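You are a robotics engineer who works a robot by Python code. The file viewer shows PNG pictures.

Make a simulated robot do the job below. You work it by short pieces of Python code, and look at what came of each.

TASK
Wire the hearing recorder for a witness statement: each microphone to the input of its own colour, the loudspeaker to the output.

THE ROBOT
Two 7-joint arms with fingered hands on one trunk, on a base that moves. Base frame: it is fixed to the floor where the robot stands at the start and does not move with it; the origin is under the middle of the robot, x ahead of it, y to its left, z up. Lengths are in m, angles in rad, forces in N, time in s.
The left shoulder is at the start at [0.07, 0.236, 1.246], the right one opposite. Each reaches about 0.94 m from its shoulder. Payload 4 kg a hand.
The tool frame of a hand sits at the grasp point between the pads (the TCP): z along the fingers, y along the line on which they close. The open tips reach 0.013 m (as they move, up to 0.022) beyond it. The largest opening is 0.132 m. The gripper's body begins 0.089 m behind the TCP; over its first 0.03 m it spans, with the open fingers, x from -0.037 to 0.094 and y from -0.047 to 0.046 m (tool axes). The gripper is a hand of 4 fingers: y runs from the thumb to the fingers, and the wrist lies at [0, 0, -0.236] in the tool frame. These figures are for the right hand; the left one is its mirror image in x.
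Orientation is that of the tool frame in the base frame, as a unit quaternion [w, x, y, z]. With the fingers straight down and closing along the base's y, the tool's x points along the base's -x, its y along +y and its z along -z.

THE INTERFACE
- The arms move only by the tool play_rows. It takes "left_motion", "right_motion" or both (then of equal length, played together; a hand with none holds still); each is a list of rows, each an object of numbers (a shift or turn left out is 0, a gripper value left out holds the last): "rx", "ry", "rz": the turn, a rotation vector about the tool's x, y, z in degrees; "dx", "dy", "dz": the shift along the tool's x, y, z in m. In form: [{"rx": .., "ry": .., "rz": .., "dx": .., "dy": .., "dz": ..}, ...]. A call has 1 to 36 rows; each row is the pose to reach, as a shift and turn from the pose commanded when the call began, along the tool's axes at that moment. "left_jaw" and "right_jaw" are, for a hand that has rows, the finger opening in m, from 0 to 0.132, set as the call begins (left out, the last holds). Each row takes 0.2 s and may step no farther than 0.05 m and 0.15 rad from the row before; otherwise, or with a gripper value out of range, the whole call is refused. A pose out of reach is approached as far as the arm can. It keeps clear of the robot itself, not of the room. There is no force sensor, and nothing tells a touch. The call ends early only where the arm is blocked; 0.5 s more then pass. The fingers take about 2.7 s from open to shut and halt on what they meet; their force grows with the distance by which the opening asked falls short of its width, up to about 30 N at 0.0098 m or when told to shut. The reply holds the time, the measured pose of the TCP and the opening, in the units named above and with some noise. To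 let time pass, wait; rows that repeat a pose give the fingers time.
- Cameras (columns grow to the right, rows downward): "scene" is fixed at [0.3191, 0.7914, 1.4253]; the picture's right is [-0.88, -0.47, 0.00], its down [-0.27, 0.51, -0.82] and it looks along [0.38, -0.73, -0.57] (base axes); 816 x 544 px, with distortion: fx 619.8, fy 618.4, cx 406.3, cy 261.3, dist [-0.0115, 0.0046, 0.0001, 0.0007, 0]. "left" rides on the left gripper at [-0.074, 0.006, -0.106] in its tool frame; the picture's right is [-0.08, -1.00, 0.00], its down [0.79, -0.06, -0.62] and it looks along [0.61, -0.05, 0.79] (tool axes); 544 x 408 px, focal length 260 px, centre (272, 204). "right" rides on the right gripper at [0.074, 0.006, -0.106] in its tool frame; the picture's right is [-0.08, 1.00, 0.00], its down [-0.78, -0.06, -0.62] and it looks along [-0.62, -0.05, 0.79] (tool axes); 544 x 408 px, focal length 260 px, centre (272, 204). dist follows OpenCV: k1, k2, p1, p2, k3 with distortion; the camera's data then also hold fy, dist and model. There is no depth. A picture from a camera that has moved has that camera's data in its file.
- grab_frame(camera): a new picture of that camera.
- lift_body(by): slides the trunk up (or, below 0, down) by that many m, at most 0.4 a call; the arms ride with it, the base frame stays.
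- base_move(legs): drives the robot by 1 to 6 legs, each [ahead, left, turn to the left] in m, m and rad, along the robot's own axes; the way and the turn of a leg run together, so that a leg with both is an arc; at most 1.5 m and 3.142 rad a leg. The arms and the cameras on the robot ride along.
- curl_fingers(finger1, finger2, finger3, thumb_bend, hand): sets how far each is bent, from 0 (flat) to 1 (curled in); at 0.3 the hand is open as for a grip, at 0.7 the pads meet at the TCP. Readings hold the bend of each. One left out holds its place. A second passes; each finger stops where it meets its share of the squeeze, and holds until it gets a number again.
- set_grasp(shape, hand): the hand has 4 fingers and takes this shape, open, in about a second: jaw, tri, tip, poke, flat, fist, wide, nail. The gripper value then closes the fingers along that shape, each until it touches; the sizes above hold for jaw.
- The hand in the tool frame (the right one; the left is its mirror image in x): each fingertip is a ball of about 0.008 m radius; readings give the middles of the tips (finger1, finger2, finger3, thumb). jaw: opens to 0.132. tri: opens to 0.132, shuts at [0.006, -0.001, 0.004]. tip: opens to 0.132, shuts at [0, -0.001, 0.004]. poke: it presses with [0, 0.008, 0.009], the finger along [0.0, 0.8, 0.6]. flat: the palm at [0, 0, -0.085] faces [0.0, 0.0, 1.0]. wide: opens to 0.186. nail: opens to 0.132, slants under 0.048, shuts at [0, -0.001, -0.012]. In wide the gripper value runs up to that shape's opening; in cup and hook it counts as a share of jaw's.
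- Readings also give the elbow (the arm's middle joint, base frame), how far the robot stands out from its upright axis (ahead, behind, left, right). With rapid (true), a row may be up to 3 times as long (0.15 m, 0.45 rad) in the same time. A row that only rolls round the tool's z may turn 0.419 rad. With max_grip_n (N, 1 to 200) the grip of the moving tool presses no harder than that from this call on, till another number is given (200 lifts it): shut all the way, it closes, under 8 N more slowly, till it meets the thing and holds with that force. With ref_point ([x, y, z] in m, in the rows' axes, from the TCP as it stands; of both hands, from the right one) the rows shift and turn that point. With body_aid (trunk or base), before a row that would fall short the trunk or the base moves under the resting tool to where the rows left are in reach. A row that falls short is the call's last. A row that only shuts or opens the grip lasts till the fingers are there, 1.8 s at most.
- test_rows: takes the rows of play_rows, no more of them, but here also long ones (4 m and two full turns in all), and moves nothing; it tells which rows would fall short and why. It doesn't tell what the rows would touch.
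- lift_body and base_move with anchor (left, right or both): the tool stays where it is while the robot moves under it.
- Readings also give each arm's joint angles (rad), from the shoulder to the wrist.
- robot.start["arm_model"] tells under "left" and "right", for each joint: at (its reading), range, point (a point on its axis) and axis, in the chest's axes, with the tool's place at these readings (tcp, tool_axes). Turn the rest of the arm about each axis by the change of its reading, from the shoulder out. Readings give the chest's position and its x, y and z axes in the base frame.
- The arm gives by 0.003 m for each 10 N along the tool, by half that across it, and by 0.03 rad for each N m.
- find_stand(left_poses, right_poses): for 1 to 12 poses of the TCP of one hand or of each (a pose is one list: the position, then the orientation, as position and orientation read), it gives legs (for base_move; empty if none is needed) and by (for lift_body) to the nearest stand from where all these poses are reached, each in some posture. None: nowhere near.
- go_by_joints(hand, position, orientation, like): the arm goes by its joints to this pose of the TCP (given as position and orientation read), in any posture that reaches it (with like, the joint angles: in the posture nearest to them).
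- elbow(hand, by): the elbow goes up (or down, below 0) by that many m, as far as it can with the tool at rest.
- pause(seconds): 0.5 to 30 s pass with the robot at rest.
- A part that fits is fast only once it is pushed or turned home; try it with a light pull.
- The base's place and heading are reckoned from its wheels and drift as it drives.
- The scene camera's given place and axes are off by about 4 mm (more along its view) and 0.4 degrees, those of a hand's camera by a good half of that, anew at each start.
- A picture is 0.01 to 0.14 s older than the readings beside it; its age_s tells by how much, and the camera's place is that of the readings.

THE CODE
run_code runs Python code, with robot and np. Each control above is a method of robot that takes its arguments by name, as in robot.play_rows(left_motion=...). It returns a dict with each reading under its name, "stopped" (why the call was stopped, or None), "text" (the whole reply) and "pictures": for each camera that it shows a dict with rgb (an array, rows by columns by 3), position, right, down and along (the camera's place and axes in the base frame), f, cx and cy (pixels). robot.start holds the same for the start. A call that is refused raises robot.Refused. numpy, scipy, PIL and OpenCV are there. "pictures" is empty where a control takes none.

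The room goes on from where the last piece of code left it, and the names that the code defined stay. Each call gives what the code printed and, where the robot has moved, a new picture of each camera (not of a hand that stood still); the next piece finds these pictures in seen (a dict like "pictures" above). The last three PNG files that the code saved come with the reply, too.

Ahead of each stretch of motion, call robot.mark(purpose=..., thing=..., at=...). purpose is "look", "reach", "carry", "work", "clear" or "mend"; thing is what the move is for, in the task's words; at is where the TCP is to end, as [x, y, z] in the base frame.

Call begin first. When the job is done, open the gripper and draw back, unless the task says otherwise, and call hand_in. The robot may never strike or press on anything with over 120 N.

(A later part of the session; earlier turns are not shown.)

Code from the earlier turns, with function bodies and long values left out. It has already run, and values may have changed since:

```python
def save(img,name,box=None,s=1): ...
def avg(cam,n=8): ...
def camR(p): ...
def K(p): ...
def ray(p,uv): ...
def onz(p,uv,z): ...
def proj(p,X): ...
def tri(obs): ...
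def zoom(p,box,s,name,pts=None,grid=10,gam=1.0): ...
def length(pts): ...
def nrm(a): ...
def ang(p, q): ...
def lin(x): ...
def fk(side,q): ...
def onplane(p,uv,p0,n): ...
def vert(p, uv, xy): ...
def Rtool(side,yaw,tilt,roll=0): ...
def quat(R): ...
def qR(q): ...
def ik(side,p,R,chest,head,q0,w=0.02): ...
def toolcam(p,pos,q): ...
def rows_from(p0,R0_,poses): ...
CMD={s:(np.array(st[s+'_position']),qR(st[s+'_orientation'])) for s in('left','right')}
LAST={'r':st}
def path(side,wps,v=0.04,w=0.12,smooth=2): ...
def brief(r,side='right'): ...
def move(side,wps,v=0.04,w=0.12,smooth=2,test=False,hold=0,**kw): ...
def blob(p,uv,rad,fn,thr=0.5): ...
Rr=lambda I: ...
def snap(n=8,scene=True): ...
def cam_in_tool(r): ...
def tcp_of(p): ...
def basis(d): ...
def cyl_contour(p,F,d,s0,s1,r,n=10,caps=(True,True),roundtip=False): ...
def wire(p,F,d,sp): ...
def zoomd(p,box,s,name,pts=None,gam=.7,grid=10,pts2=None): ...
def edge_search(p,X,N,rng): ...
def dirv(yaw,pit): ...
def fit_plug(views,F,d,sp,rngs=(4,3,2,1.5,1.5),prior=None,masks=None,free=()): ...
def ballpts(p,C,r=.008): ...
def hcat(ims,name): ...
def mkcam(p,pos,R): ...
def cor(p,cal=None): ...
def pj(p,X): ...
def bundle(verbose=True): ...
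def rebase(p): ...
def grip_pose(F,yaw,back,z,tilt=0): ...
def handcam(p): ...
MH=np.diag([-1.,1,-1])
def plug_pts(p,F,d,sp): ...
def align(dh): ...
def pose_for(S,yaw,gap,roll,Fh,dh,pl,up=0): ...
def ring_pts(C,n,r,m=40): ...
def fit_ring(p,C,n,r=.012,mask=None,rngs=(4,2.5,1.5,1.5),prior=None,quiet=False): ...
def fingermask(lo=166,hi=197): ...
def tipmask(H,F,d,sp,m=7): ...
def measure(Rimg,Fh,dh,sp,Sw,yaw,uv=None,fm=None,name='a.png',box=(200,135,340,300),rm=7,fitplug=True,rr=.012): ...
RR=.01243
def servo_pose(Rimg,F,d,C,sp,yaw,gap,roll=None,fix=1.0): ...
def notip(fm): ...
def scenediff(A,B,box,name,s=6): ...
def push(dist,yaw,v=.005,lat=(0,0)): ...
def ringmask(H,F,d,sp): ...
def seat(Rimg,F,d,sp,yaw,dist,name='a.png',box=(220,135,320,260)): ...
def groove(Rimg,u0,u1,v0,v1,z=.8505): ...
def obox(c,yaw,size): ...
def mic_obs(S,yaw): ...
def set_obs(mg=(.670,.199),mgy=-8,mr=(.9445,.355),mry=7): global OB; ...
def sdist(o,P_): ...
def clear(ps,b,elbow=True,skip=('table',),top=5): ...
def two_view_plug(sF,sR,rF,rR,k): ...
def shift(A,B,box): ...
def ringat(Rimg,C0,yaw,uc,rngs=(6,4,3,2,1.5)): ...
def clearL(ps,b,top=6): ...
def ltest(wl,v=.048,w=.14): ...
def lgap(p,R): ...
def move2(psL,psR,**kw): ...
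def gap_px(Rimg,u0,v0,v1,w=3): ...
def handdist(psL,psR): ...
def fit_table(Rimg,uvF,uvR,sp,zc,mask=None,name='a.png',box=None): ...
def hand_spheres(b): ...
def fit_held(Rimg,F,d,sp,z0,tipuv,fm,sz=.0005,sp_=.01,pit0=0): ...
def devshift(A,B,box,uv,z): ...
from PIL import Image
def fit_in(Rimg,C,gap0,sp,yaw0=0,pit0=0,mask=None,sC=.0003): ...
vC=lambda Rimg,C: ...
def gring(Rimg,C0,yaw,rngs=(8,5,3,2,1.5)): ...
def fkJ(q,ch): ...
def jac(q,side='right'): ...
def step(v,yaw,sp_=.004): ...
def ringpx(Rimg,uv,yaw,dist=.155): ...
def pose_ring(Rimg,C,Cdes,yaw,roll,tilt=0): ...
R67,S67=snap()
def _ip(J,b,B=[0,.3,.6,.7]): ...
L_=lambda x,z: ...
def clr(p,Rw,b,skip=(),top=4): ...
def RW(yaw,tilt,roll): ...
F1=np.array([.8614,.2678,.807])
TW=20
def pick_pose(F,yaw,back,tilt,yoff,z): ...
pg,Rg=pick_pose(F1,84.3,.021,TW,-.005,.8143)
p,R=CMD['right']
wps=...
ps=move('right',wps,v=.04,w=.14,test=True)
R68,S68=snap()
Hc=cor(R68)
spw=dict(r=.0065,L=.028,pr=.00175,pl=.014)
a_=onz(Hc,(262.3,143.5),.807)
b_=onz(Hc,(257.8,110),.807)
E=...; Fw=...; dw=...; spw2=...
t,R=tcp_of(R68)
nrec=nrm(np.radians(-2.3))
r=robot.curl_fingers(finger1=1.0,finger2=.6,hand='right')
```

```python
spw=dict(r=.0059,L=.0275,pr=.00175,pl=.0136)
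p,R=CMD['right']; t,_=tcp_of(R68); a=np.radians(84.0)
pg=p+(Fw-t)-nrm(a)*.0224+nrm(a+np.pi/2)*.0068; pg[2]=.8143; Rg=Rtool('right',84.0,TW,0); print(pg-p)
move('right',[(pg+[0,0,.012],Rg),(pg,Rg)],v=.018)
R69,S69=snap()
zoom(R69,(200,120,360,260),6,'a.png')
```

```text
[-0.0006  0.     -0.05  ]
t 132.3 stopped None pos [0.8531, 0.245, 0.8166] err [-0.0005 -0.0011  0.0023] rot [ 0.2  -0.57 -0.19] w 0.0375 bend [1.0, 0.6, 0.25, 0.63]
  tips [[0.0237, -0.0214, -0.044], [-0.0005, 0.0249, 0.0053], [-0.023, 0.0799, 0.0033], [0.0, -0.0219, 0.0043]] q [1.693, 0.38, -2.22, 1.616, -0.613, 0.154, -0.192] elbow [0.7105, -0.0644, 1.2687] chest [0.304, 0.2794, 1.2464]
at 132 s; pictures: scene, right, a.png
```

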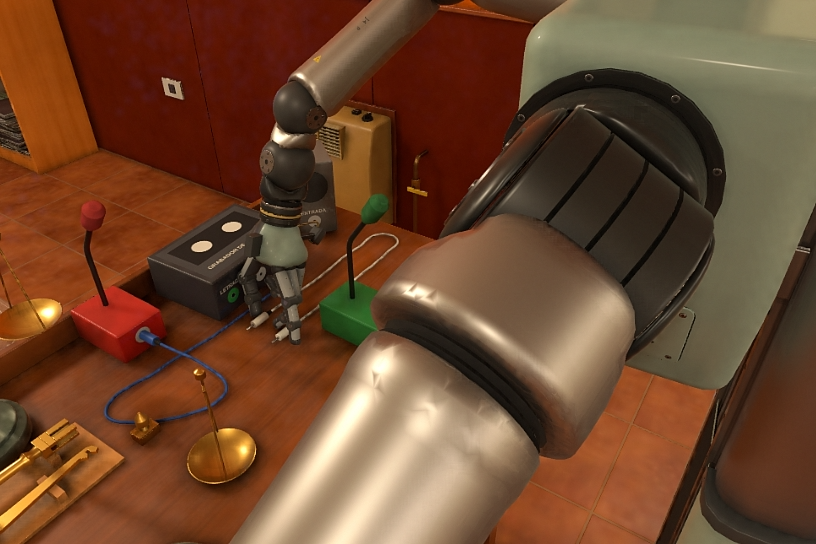

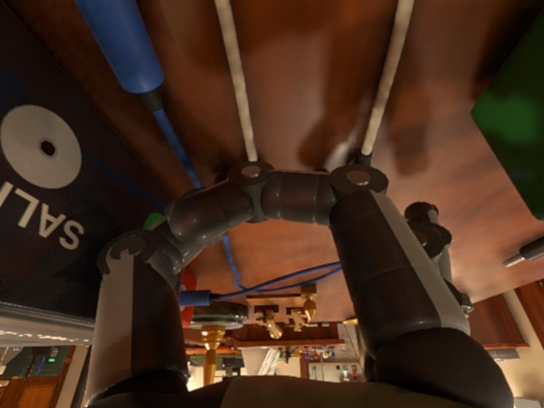

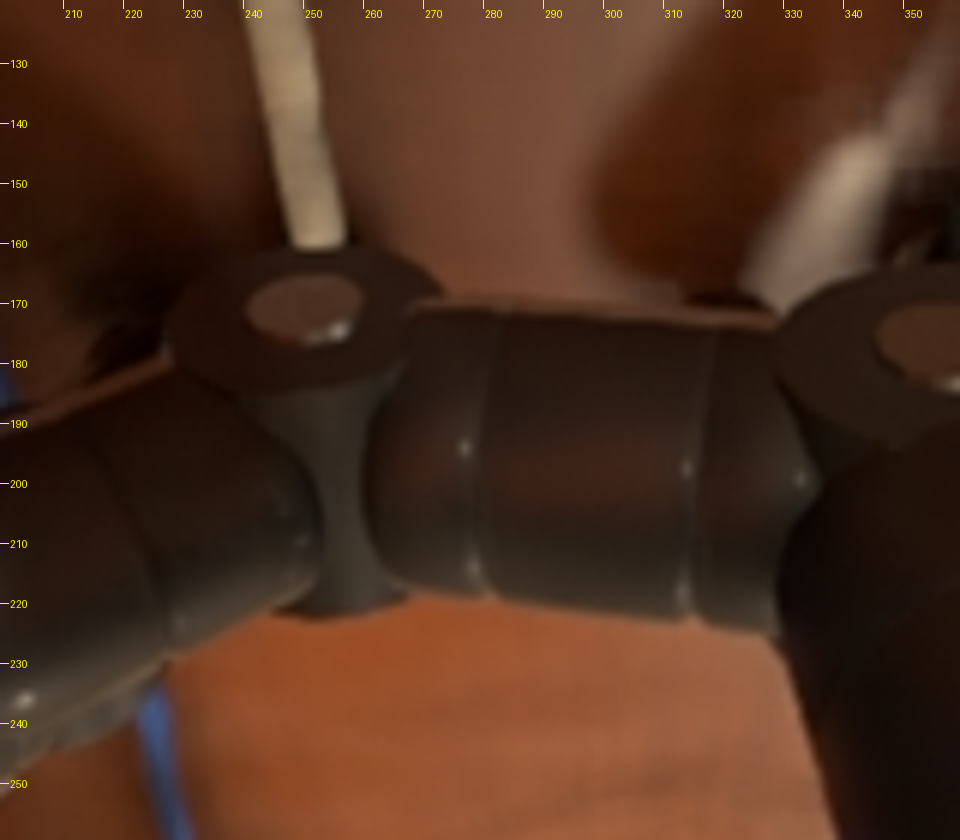

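```python
r=robot.curl_fingers(finger1=.805,thumb_bend=.64,hand='right'); LAST['r']=r; brief(r)
R70,S70=snap()
zoom(R70,(200,120,360,260),6,'a.png',gam=.7)
print('rec',devshift(S67,S70,(160,255,215,300),(185,275),.87))
```

```text
t 133.6 stopped None pos [0.8525, 0.2448, 0.8146] err [-0.0011 -0.0013  0.0003] rot [ 0.05 -0.09 -0.02] w 0.0167 bend [0.85, 0.61, 0.25, 0.62]
  tips [[0.0231, -0.0136, -0.0183], [0.0003, 0.0234, 0.0046], [-0.023, 0.0799, 0.0033], [0.0004, -0.0205, 0.0017]] q [1.693, 0.38, -2.22, 1.613, -0.614, 0.161, -0.194] elbow [0.7105, -0.0644, 1.2687] chest [0.3045, 0.2795, 1.2462]
rec (array([-0.0004, -0.0085,  0.    ]), 0.35)
at 134 s; pictures: scene, right, a.png
```

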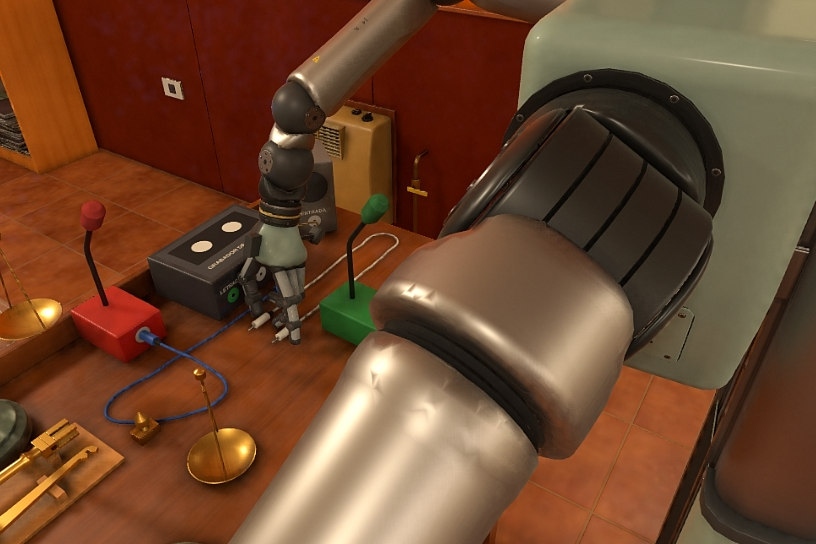

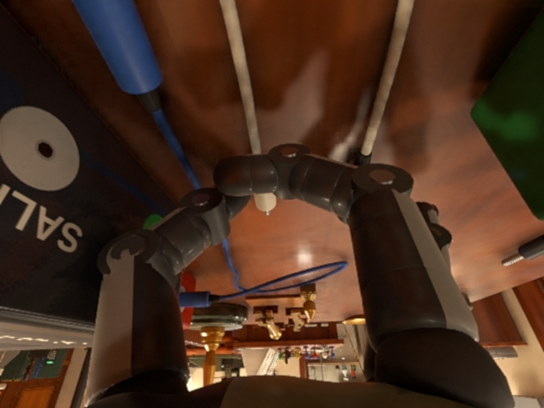

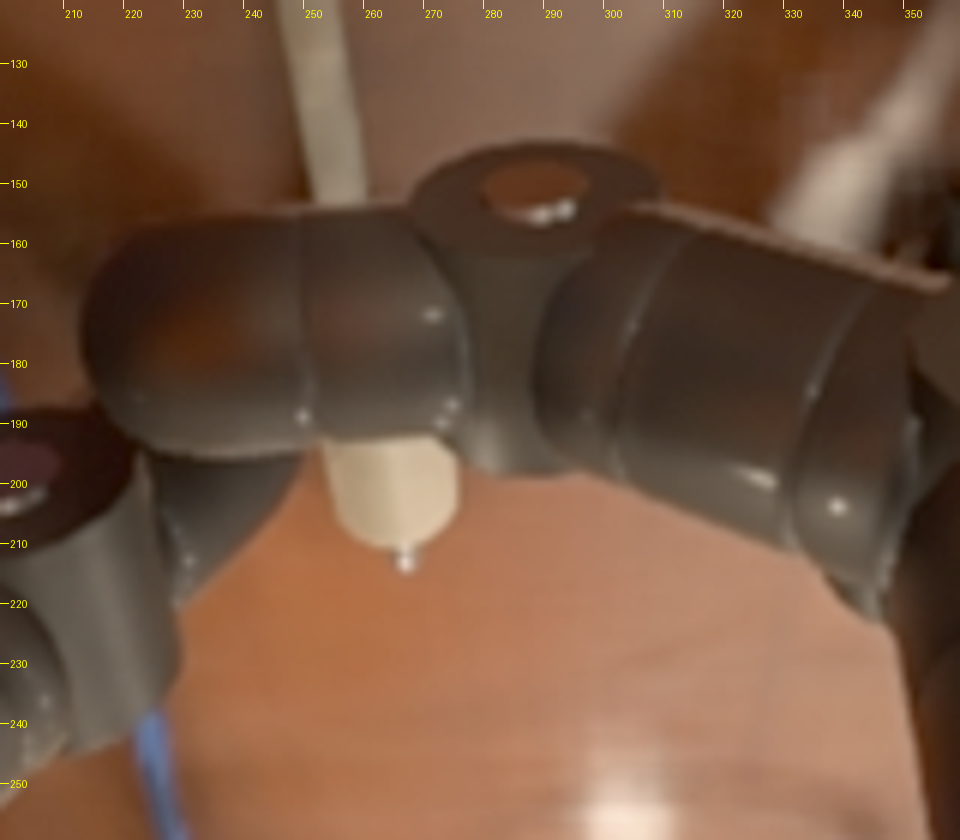

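```python
Hc=cor(R70); t,R=tcp_of(R70); Rw=R@MH
o,dd=ray(Hc,(43,150)); C0=o+dd*((np.array([.913,.186,.83])-o)@nrec)/(dd@nrec)
C,e=fit_ring(Hc,C0,nrec,r=RR,rngs=(6,3,2,1.5),mask=lambda e:e[:,0]>3); print('tcp z by ring',.830-(C-t)[2],t)
H=handcam(R70); dh=Rw.T@nrm(np.radians(84)); 
zc=t[2]+(C-t)[2]-.830+.8065
Fq=onz(Hc,(265.5,202.5),zc); print('F rel',Rw.T@(Fq-t),dh)
zoomd(H,(230,170,300,240),12,'a.png',wire(H,Rw.T@(Fq-t),dh,spw))
```

```text
ring [0.9123 0.1861 0.8304] rms 0.09 n 33
tcp z by ring 0.8139312571627164 [0.8533 0.2463 0.8143]
F rel [ 0.017  -0.0045 -0.0141] [ 0.9394  0.0017 -0.3427]
at 134 s; pictures: a.png
```

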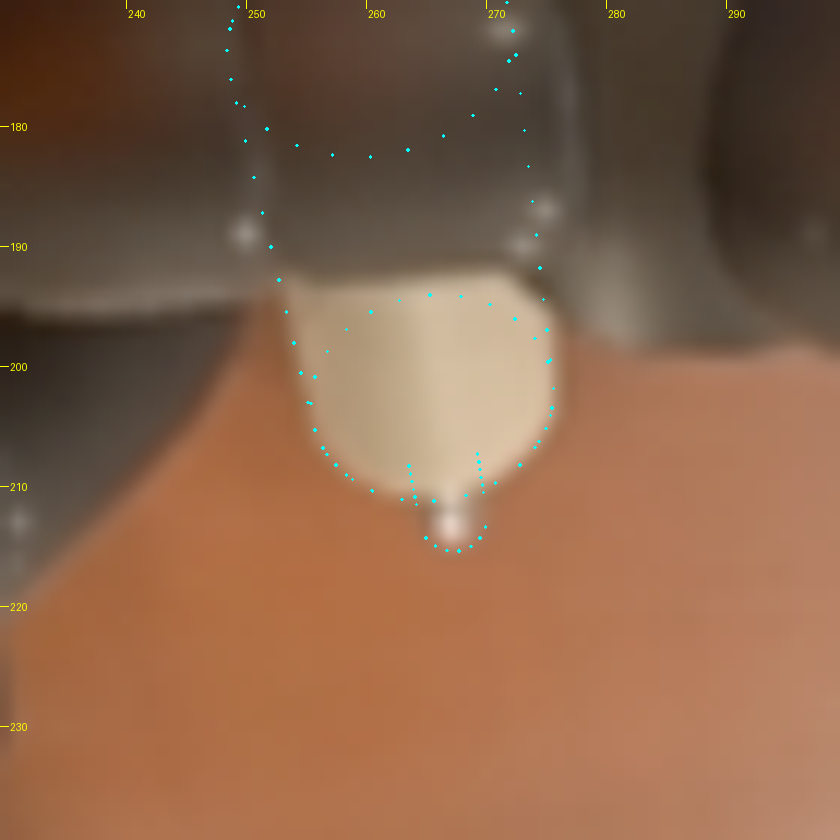

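```python
p,R=CMD['right']
move('right',[(p+[0,0,-.0015],R)],v=.01)
r=robot.curl_fingers(finger2=.8,thumb_bend=.78,hand='right'); LAST['r']=r; brief(r)
R71,S71=snap()
zoom(R71,(200,120,360,260),6,'a.png',gam=.7)
```

```text
t 134.3 stopped None pos [0.8559, 0.2452, 0.8166] err [ 0.0023 -0.0009  0.0038] rot [ 0.2  -0.7  -0.38] w 0.0135 bend [0.8, 0.58, 0.25, 0.66]
  tips [[0.0224, -0.0094, -0.009], [-0.0002, 0.0274, 0.0059], [-0.023, 0.0799, 0.0033], [0.0001, -0.0181, 0.0049]] q [1.695, 0.382, -2.22, 1.611, -0.613, 0.157, -0.195] elbow [0.7081, -0.0601, 1.2703] chest [0.3042, 0.2792, 1.2464]
t 135.6 stopped None pos [0.8579, 0.2447, 0.8165] err [ 0.0043 -0.0014  0.0037] rot [ 0.3  -0.14 -0.28] w 0.0127 bend [0.8, 0.61, 0.25, 0.8]
  tips [[0.0237, -0.0078, -0.008], [-0.0001, 0.0218, 0.006], [-0.023, 0.0799, 0.0033], [0.0001, 0.0069, -0.0064]] q [1.693, 0.38, -2.22, 1.602, -0.614, 0.171, -0.197] elbow [0.7037, -0.0616, 1.2683] chest [0.3056, 0.2794, 1.2456]
at 136 s; pictures: scene, right, a.png
```

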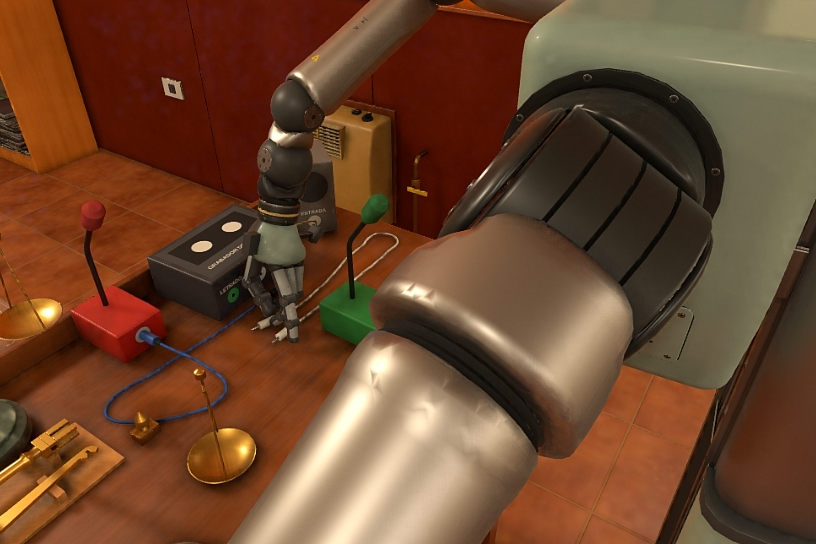

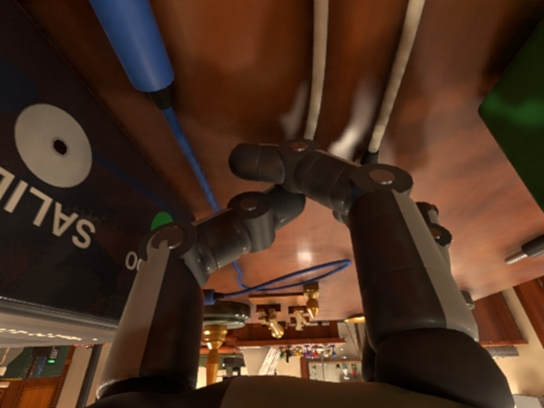

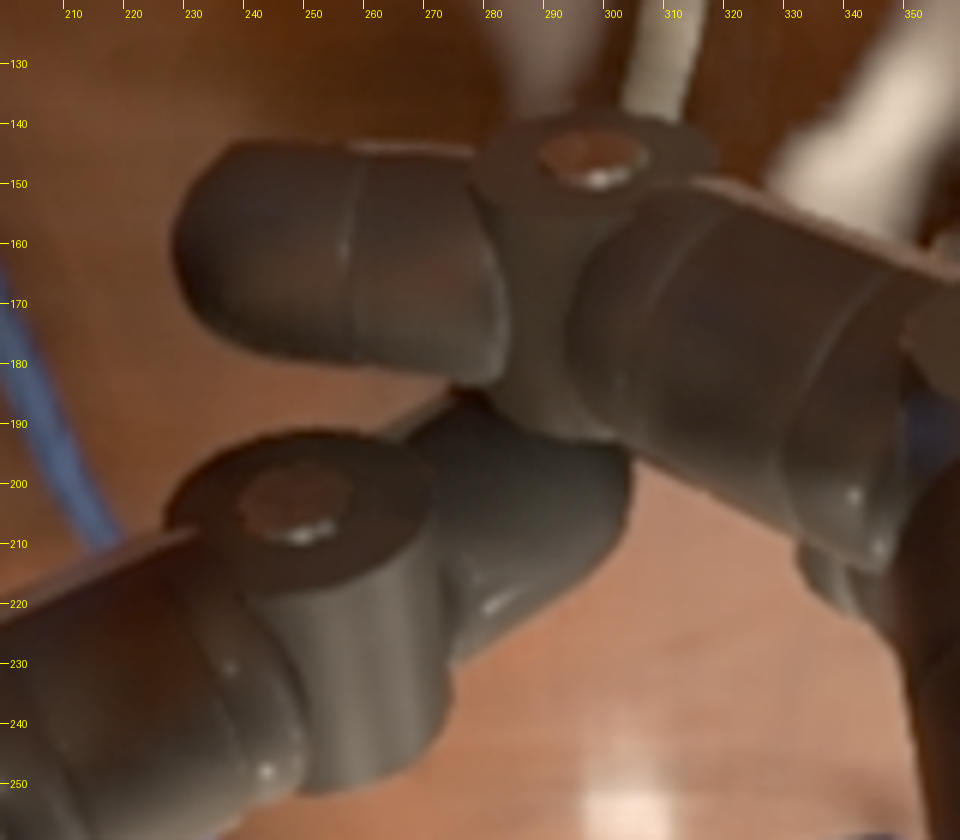

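```python
def tcp_by_salida(Rimg,uv):
    Hc=cor(Rimg); t,R=tcp_of(Rimg); o,dd=ray(Hc,uv); C0=o+dd*((np.array([.913,.186,.83])-o)@nrec)/(dd@nrec)
    C,e=fit_ring(Hc,C0,nrec,r=RR,rngs=(6,3,2,1.5),mask=lambda e:e[:,0]>3,quiet=True); return np.array([.9125,.1861,.830])-(C-t)
for Ri,uv in((R68,(101,57)),(R69,(45,148)),(R70,(43,150)),(R71,(57,146))): print(tcp_by_salida(Ri,uv),tcp_of(Ri)[0])
ims=[Image.fromarray((255*(S['rgb']/255.)**.7).astype(np.uint8)).crop((230,270,320,360)).resize((630,630),Image.BICUBIC) for S in (S69,S70,S71)]; hcat(ims,'b.png')
```

```text
[0.8547 0.2452 0.8638] [0.8556 0.2457 0.863 ]
[0.8536 0.2461 0.8146] [0.8539 0.2449 0.8148]
[0.8535 0.2464 0.8139] [0.8533 0.2463 0.8143]
[0.8572 0.2456 0.8155] [0.8568 0.2463 0.8155]
at 136 s; pictures: b.png
```

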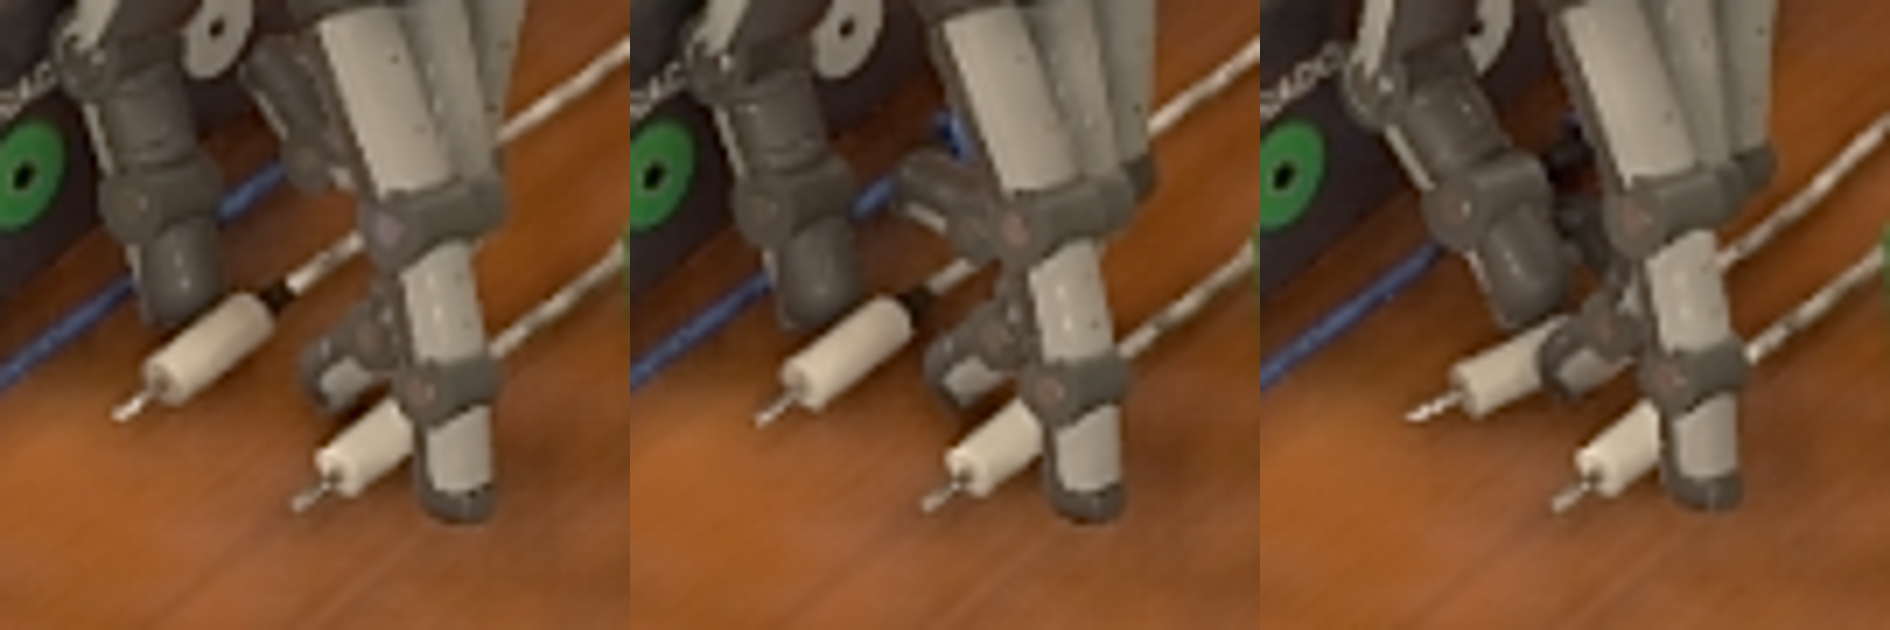

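```python
p,R=CMD['right']
robot.mark(purpose='mend',thing='white plug for the loudspeaker',at=list(map(float,p+[-.009,0,.0025])))
r=robot.curl_fingers(finger2=.56,thumb_bend=.62,hand='right'); LAST['r']=r; brief(r)
move('right',[(p+[-.001,0,.003],R),(p+[-.008,0,.003],R)],v=.008)
R72,S72=snap()
zoom(R72,(200,120,360,260),6,'a.png',gam=.7)
print(tcp_by_salida(R72,(25,146)),tcp_of(R72)[0])
```

```text
t 136.9 stopped None pos [0.8482, 0.2462, 0.8157] err [-0.0054  0.0001  0.0029] rot [ 0.4   0.22 -0.05] w 0.0134 bend [0.8, 0.57, 0.25, 0.59]
  tips [[0.0237, -0.0078, -0.008], [0.0002, 0.0298, 0.0055], [-0.023, 0.0799, 0.0033], [-0.0005, -0.0217, 0.0]] q [1.691, 0.38, -2.22, 1.613, -0.614, 0.169, -0.192] elbow [0.7081, -0.0598, 1.2664] chest [0.302, 0.2792, 1.2468]
t 138.2 stopped None pos [0.845, 0.2435, 0.8151] err [-0.0006 -0.0026 -0.0007] rot [ 0.07 -0.08 -0.11] w 0.0133 bend [0.8, 0.58, 0.25, 0.62]
  tips [[0.0237, -0.0078, -0.008], [-0.0003, 0.0269, 0.0052], [-0.023, 0.0799, 0.0033], [-0.0002, -0.0211, 0.0017]] q [1.696, 0.393, -2.218, 1.644, -0.618, 0.141, -0.185] elbow [0.7055, -0.0659, 1.2691] chest [0.3066, 0.2783, 1.246]
[0.8467 0.245  0.8159] [0.8461 0.2458 0.8166]
at 139 s; pictures: scene, right, a.png
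```

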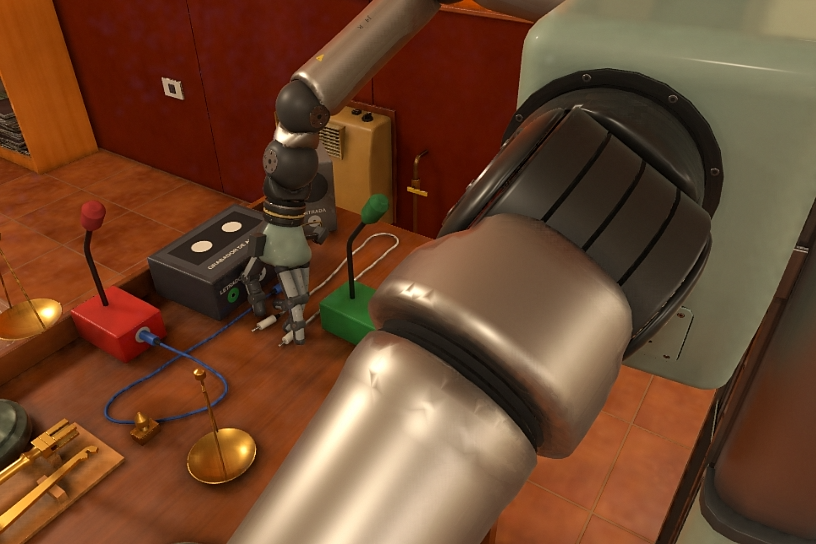

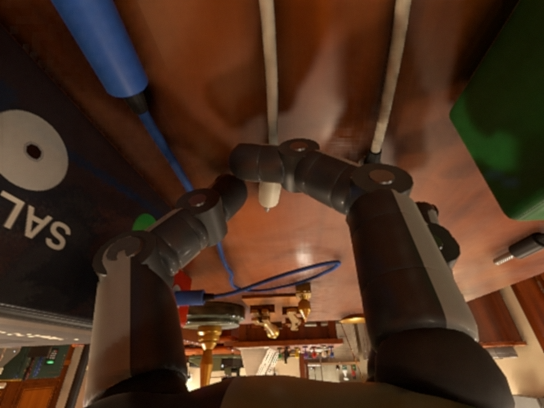

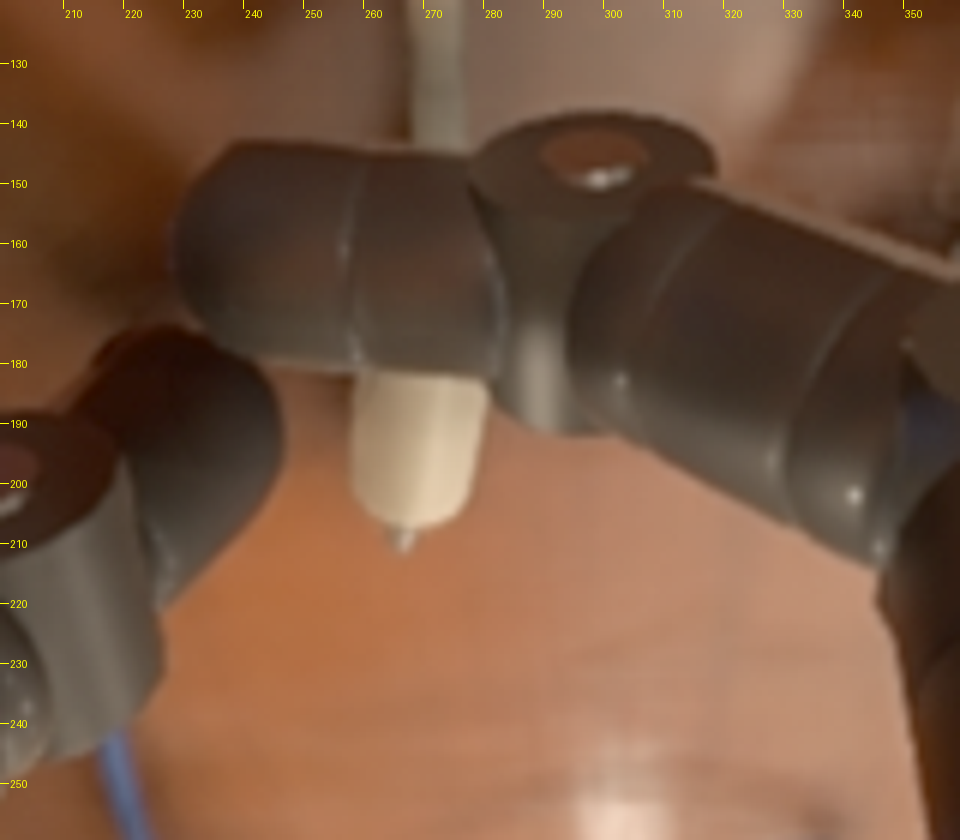

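```python
H=handcam(R72); t,R=tcp_of(R72); Rw=R@MH; up=Rw.T@[0,0,1.]; hz=.8159-.8065
o,dd=ray(H,(267.5,199)); F0=o+dd*((-hz-o@up)/(dd@up)); d0=Rw.T@nrm(np.radians(77))
Fh,dh,_,E=fit_plug([H],F0,d0,spw,rngs=(2,1.5,1.5),masks=[lambda e:e[:,1]>185],prior=lambda F,d:np.array([(F@up+hz)/.0002,(d@up)/.003]))
zoomd(H,(230,160,310,230),10,'a.png',wire(H,Fh,dh,spw),pts2=E[0][0][E[0][2]>0])
dw=Rw@dh; yw=np.degrees(np.arctan2(dw[1],dw[0])); print(yw,'front along',Fh@dh)
print('rec',devshift(S67,S72,(145,250,175,290),(160,270),.86),devshift(S67,S72,(195,290,225,322),(215,310),.81))
```

```text
F [ 0.0154 -0.0029 -0.0157] yaw -8.91 pitch -19.87 rms 0.07 {}
75.46227615827114 front along 0.020082300810863894
rec (array([ 0.0417, -0.0152,  0.    ]), 0.132) (array([0., 0., 0.]), 0.773)
at 139 s; pictures: a.png
```

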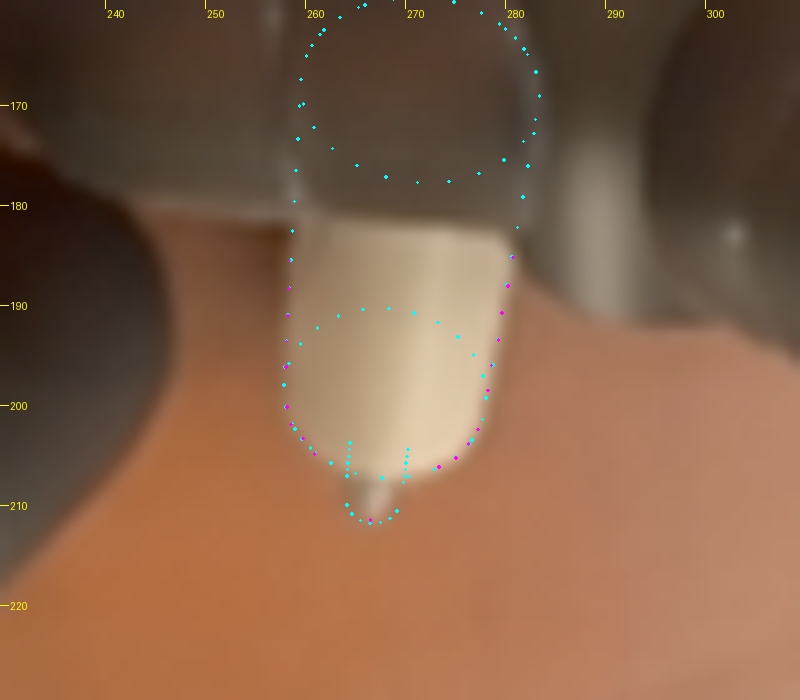

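```python
p,Rc=CMD['right']; Fw=p+(Rc@MH)@Fh; a=np.radians(yw)
Rw=RW(yw,TW,4); pg=Fw-nrm(a)*.021-Rw@np.array([0,0,-.004]); pg[2]=.8141; print(pg-p)
print(clr(pg+[.001,0,0],Rw,[.7,.58,.25,.62],top=6))
robot.mark(purpose='reach',thing='white plug for the loudspeaker',at=list(map(float,pg)))
move('right',[(pg,Rw@MH)],v=.01,w=.08)
R73=snap(scene=False); print(tcp_by_salida(R73,(25,160)))
zoom(R73,(0,60,400,260),3,'b.png',gam=.7)
```

```text
[-0.0004 -0.0023 -0.0017]
[(-6.8, 'table', 'f1'), (0.4, 'table', 'th'), (2.4, 'table', 'f2'), (9.6, 'rec', 'th'), (15.9, 'gbase', 'f1'), (15.9, 'table', 'f3')]
t 140.1 stopped None pos [0.8471, 0.2437, 0.816] err [ 0.0019 -0.0001  0.0019] rot [-0.01 -0.41 -0.11] w 0.0131 bend [0.8, 0.59, 0.25, 0.63]
  tips [[0.0237, -0.0078, -0.008], [-0.0007, 0.0263, 0.0048], [-0.023, 0.0799, 0.0033], [-0.0005, -0.0202, 0.0035]] q [1.674, 0.412, -2.18, 1.628, -0.649, 0.154, -0.054] elbow [0.7038, -0.0705, 1.2626] chest [0.3064, 0.2786, 1.2461]
[-26820.8395 -14238.1219  18181.0183]
at 140 s; pictures: scene, right, b.png
```

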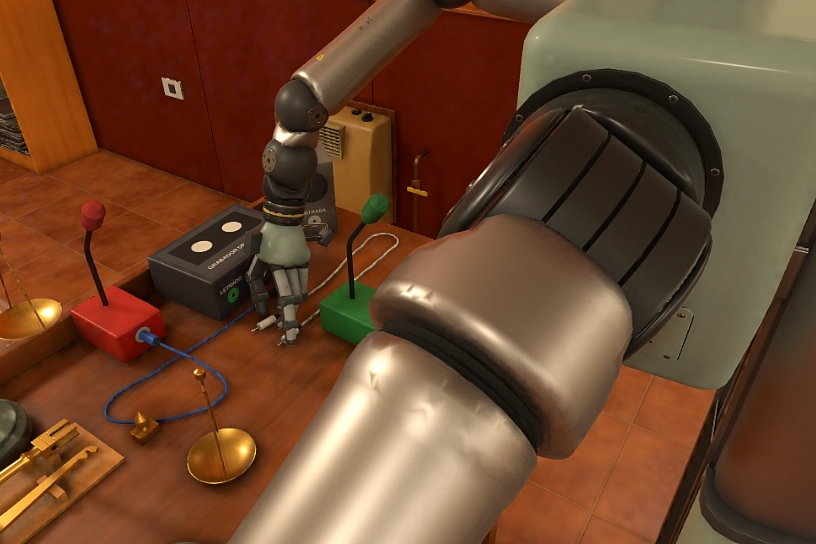

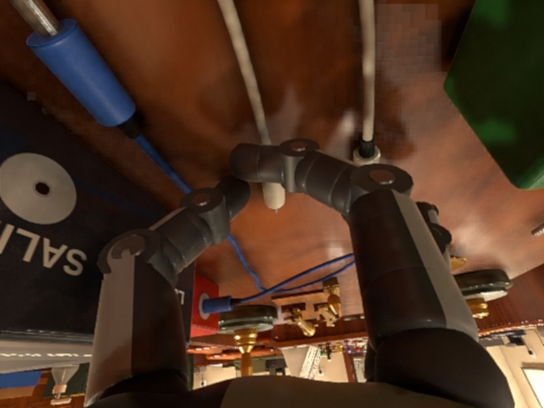

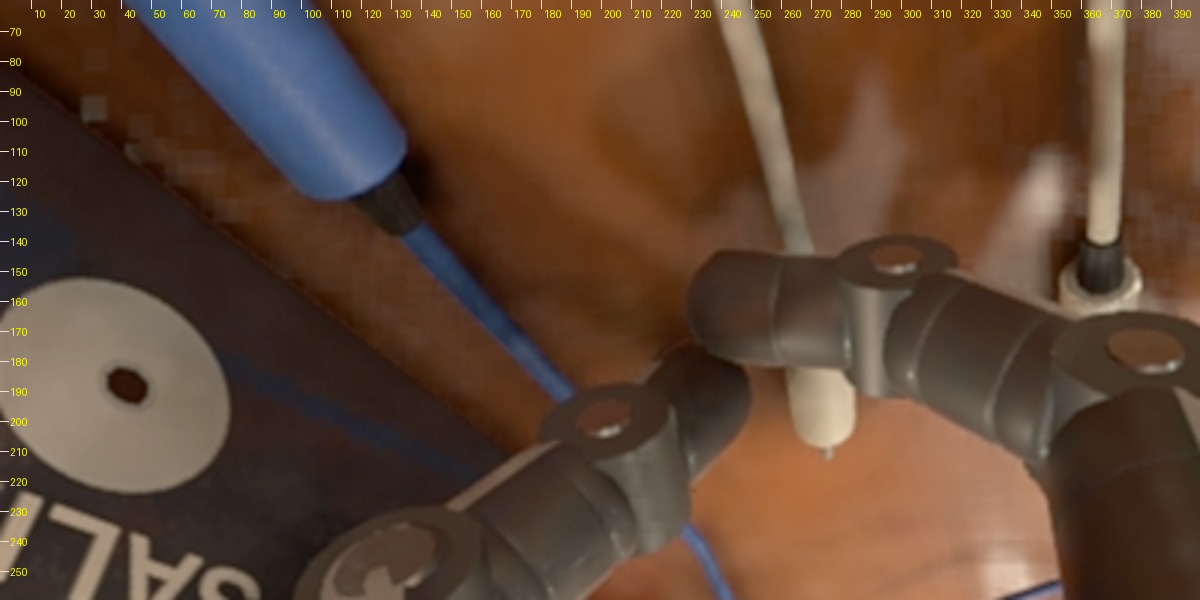

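```python
tt=tcp_by_salida(R73,(41,188)); t,R=tcp_of(R73); print(tt,t,CMD['right'][0])
for tip in LAST['r']['right_fingertips']: print((tt+R@np.array(tip)).round(4))
```

```text
[0.8474 0.244  0.8157] [0.8476 0.2441 0.8165] [0.8452 0.2438 0.8141]
[0.8485 0.2178 0.8145]
[0.8223 0.2529 0.8131]
[0.7763 0.2861 0.8255]
[0.8671 0.2405 0.8113]
at 140 s; pictures: none, as the robot has not moved
```

```python
r=robot.curl_fingers(finger2=.8,thumb_bend=.735,hand='right'); LAST['r']=r; brief(r)
R74,S74=snap()
zoom(R74,(200,120,360,260),6,'a.png',gam=.7)
tt=tcp_by_salida(R74,(41,188)); t,R=tcp_of(R74); print(tt)
for tip in LAST['r']['right_fingertips']: print((tt+R@np.array(tip)).round(4))
ims=[Image.fromarray((255*(S['rgb']/255.)**.7).astype(np.uint8)).crop((230,270,320,360)).resize((630,630),Image.BICUBIC) for S in (S72,S74)]; hcat(ims,'b.png')
```

```text
t 141.1 stopped None pos [0.8484, 0.2428, 0.8173] err [ 0.0032 -0.001   0.0032] rot [-0.09 -0.29 -0.25] w 0.0112 bend [0.8, 0.72, 0.25, 0.7]
  tips [[0.0237, -0.0078, -0.008], [0.0007, 0.0081, 0.0], [-0.023, 0.0799, 0.0033], [-0.0004, -0.0116, 0.0041]] q [1.674, 0.412, -2.18, 1.628, -0.653, 0.154, -0.052] elbow [0.7032, -0.0695, 1.2627] chest [0.3061, 0.2782, 1.2461]
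[0.8477 0.2423 0.8161]
[0.8488 0.2162 0.815 ]
[0.8397 0.2438 0.8164]
[0.7767 0.2846 0.8259]
[0.8591 0.2412 0.8117]
at 141 s; pictures: scene, a.png, b.png
```

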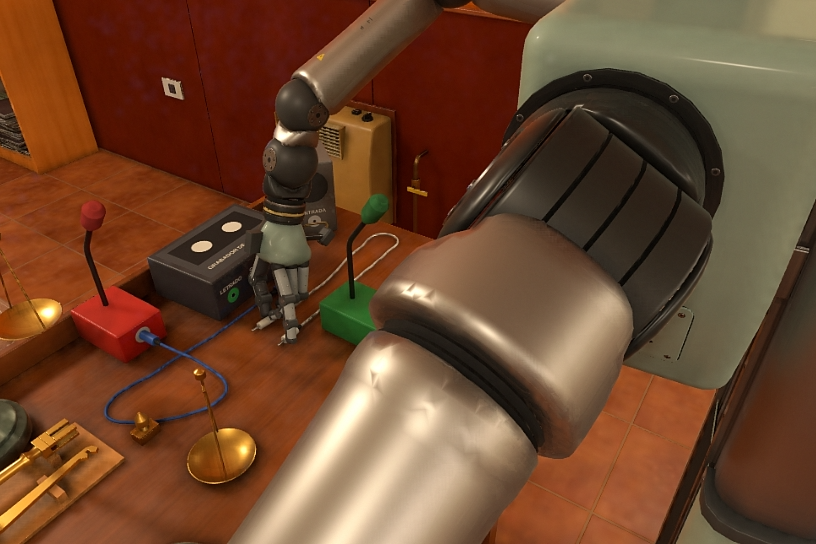

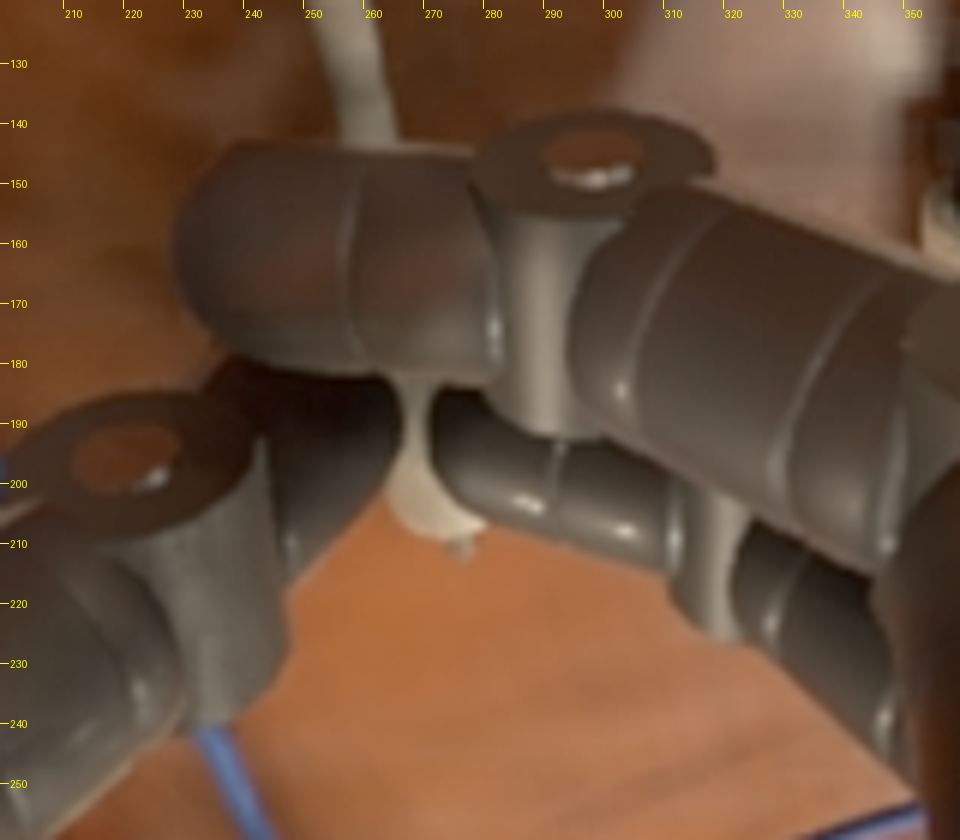

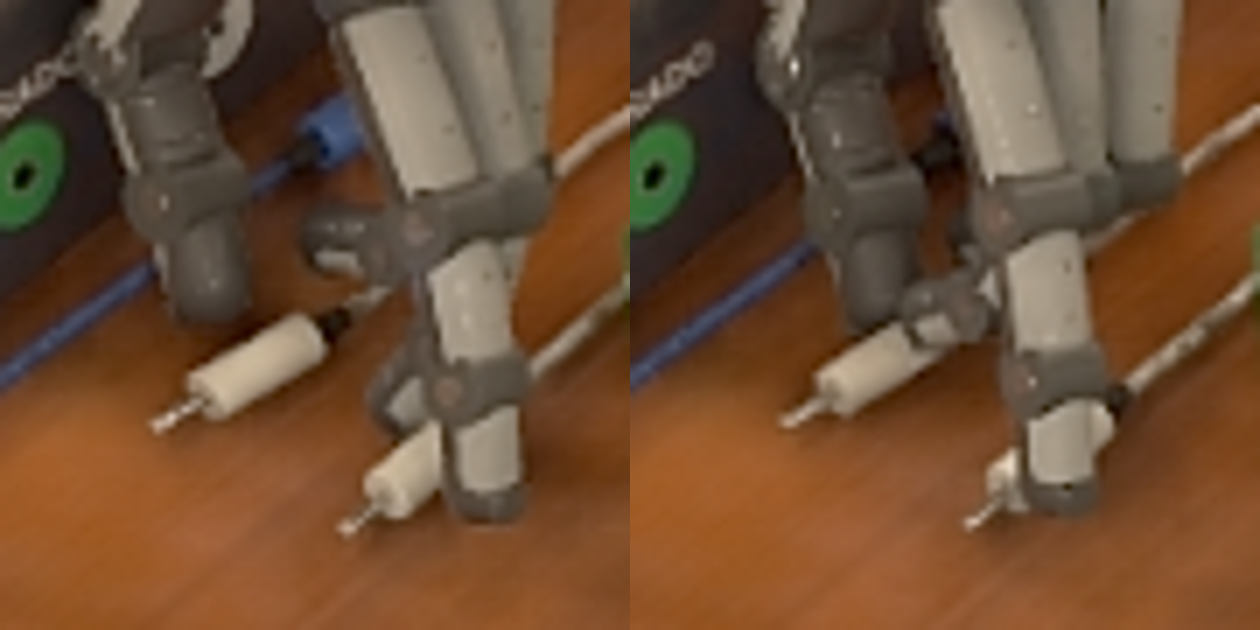

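```python
p,R=CMD['right']
ph=np.array([.838,.232,.897]); Rh=Rtool('right',77,8,0)
robot.mark(purpose='mend',thing='white plug for the loudspeaker',at=list(map(float,ph)))
r=robot.curl_fingers(finger2=.64,thumb_bend=.66,hand='right'); LAST['r']=r; brief(r)
print(clr(ph,Rh@MH,[0,.3,0,.3],top=5))
move('right',[(p+[-.002,0,.02],R),(ph,Rh)],v=.03)
r=robot.set_grasp(shape='nail',hand='right'); LAST['r']=r; brief(r)
move('right',[(ph,Rh)],right_jaw=.024)
R75,S75=snap()
print(LAST['r']['right_shape'])
```

```text
t 142.3 stopped None pos [0.8458, 0.2401, 0.8172] err [ 0.0006 -0.0037  0.0031] rot [-0.11 -0.45 -0.28] w 0.0151 bend [0.8, 0.65, 0.25, 0.63]
  tips [[0.0237, -0.0078, -0.008], [0.0004, 0.0185, 0.0008], [-0.023, 0.0799, 0.0033], [-0.0002, -0.0226, 0.0043]] q [1.676, 0.414, -2.18, 1.632, -0.654, 0.15, -0.051] elbow [0.7032, -0.0695, 1.2627] chest [0.3042, 0.2801, 1.2467]
[(9.5, 'rec', 'th'), (21.2, 'gneck', 'f1'), (23.2, 'gneck2', 'f1'), (40.0, 'gbase', 'f2'), (46.3, 'gbase', 'f1')]
t 143.6 stopped None pos [0.8389, 0.2299, 0.8959] err [ 0.0009 -0.0021 -0.0011] rot [ 0.25 -0.01 -0.11] w 0.0182 bend [0.8, 0.64, 0.25, 0.62]
  tips [[0.0237, -0.0078, -0.008], [0.0001, 0.0174, 0.0047], [-0.023, 0.0799, 0.0033], [-0.0002, -0.0271, 0.0055]] q [1.89, 0.318, -2.159, 1.723, -0.901, 0.218, 0.072] elbow [0.6992, -0.0384, 1.3357] chest [0.305, 0.2803, 1.2454]
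t 144.5 stopped None pos [0.8391, 0.2303, 0.8962] err [ 0.0011 -0.0017 -0.0008] rot [ 0.25 -0.01 -0.11] w 0.1315 bend [0.05, 0.31, 0.03, 0.33]
  tips [[0.023, 0.0992, -0.009], [-0.0005, 0.0732, 0.0064], [-0.0236, 0.1005, -0.011], [0.0002, -0.0715, 0.0057]] q [1.89, 0.316, -2.159, 1.719, -0.902, 0.22, 0.072] elbow [0.7015, -0.0388, 1.3356] chest [0.305, 0.2802, 1.2454]
t 147.6 stopped None pos [0.8391, 0.2302, 0.8961] err [ 0.0011 -0.0018 -0.0009] rot [ 0.25 -0.01 -0.11] w 0.0228 bend [0.0, 0.69, 0.02, 0.52]
  tips [[0.0231, 0.1032, -0.0122], [0.0003, 0.0187, -0.0112], [-0.023, 0.1, -0.0104], [-0.0005, -0.0224, -0.0115]] q [1.89, 0.316, -2.159, 1.719, -0.901, 0.22, 0.072] elbow [0.7015, -0.0388, 1.3356] chest [0.305, 0.2802, 1.2454]
nail
at 148 s; pictures: scene, right
```

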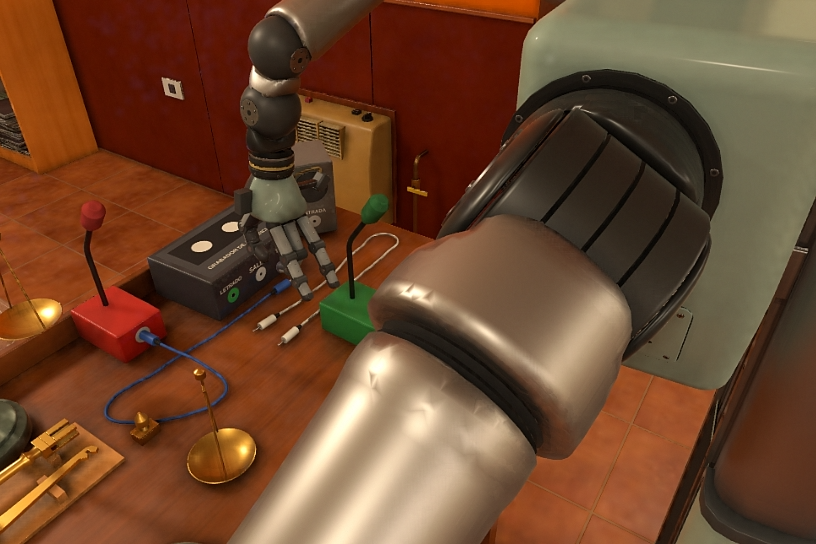

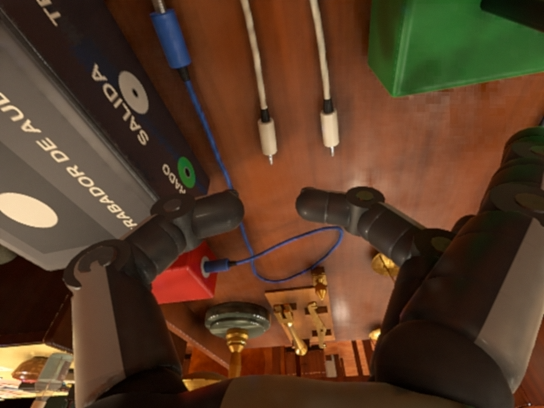

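```python
H=handcam(R75)
def onx(uv,x):
    o,dd=ray(H,uv); return (o+dd*(x-o[0])/dd[0]).round(4)
for nm,uv,x in(('th mid',(100,259),-.0125),('th dist',(174,204),-.011),('f2 dist',(366,196),-.0095),('f2 mid',(440,243),-.0105),('th mid outer',(64,275),-.0125)): print(nm,onx(uv,x))
H67=handcam(R67)
for nm,uv,x in(('jaw th mid',(125,248),-.0125),('jaw th outer',(93,262),-.0125)):
    o,dd=ray(H67,uv); print(nm,(o+dd*(x-o[0])/dd[0]).round(4))
zoom(R75,(40,150,480,330),4,'b.png',gam=.6)
Hc=cor(R75); t,R=tcp_of(R75); tt=tcp_by_salida(R75,(133,92)); print(t,tt)
zc=.8065+t[2]-tt[2]
Fw,dw=fit_table(R75,(270,151),(266,122),spw,zc); Fw=Fw+tt-t; print(Fw)
Fw2,dw2=fit_table(R75,(331.5,143),(328.5,115),spw,zc,name='c.png'); Fw2=Fw2+tt-t; print(Fw2)
```

```text
th mid [-0.0125 -0.0554  0.049 ]
th dist [-0.011  -0.0399  0.0193]
f2 dist [-0.0095  0.0397  0.0199]
f2 mid [-0.0105  0.0549  0.048 ]
th mid outer [-0.0125 -0.0639  0.0549]
jaw th mid [-0.0125 -0.0489  0.0447]
jaw th outer [-0.0125 -0.0572  0.0502]
[0.8386 0.2306 0.8967] [0.8401 0.2317 0.8962]
len 0.026742033296841477
F [0.8502 0.2659 0.8072] yaw 78.71 pitch -0.0 rms 0.11 {}
[0.8517 0.267  0.8067]
len 0.025394099011289008
F [0.7997 0.2736 0.8072] yaw 86.54 pitch -0.0 rms 0.16 {}
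[0.8012 0.2747 0.8067]
at 148 s; pictures: b.png, a.png, c.png
```

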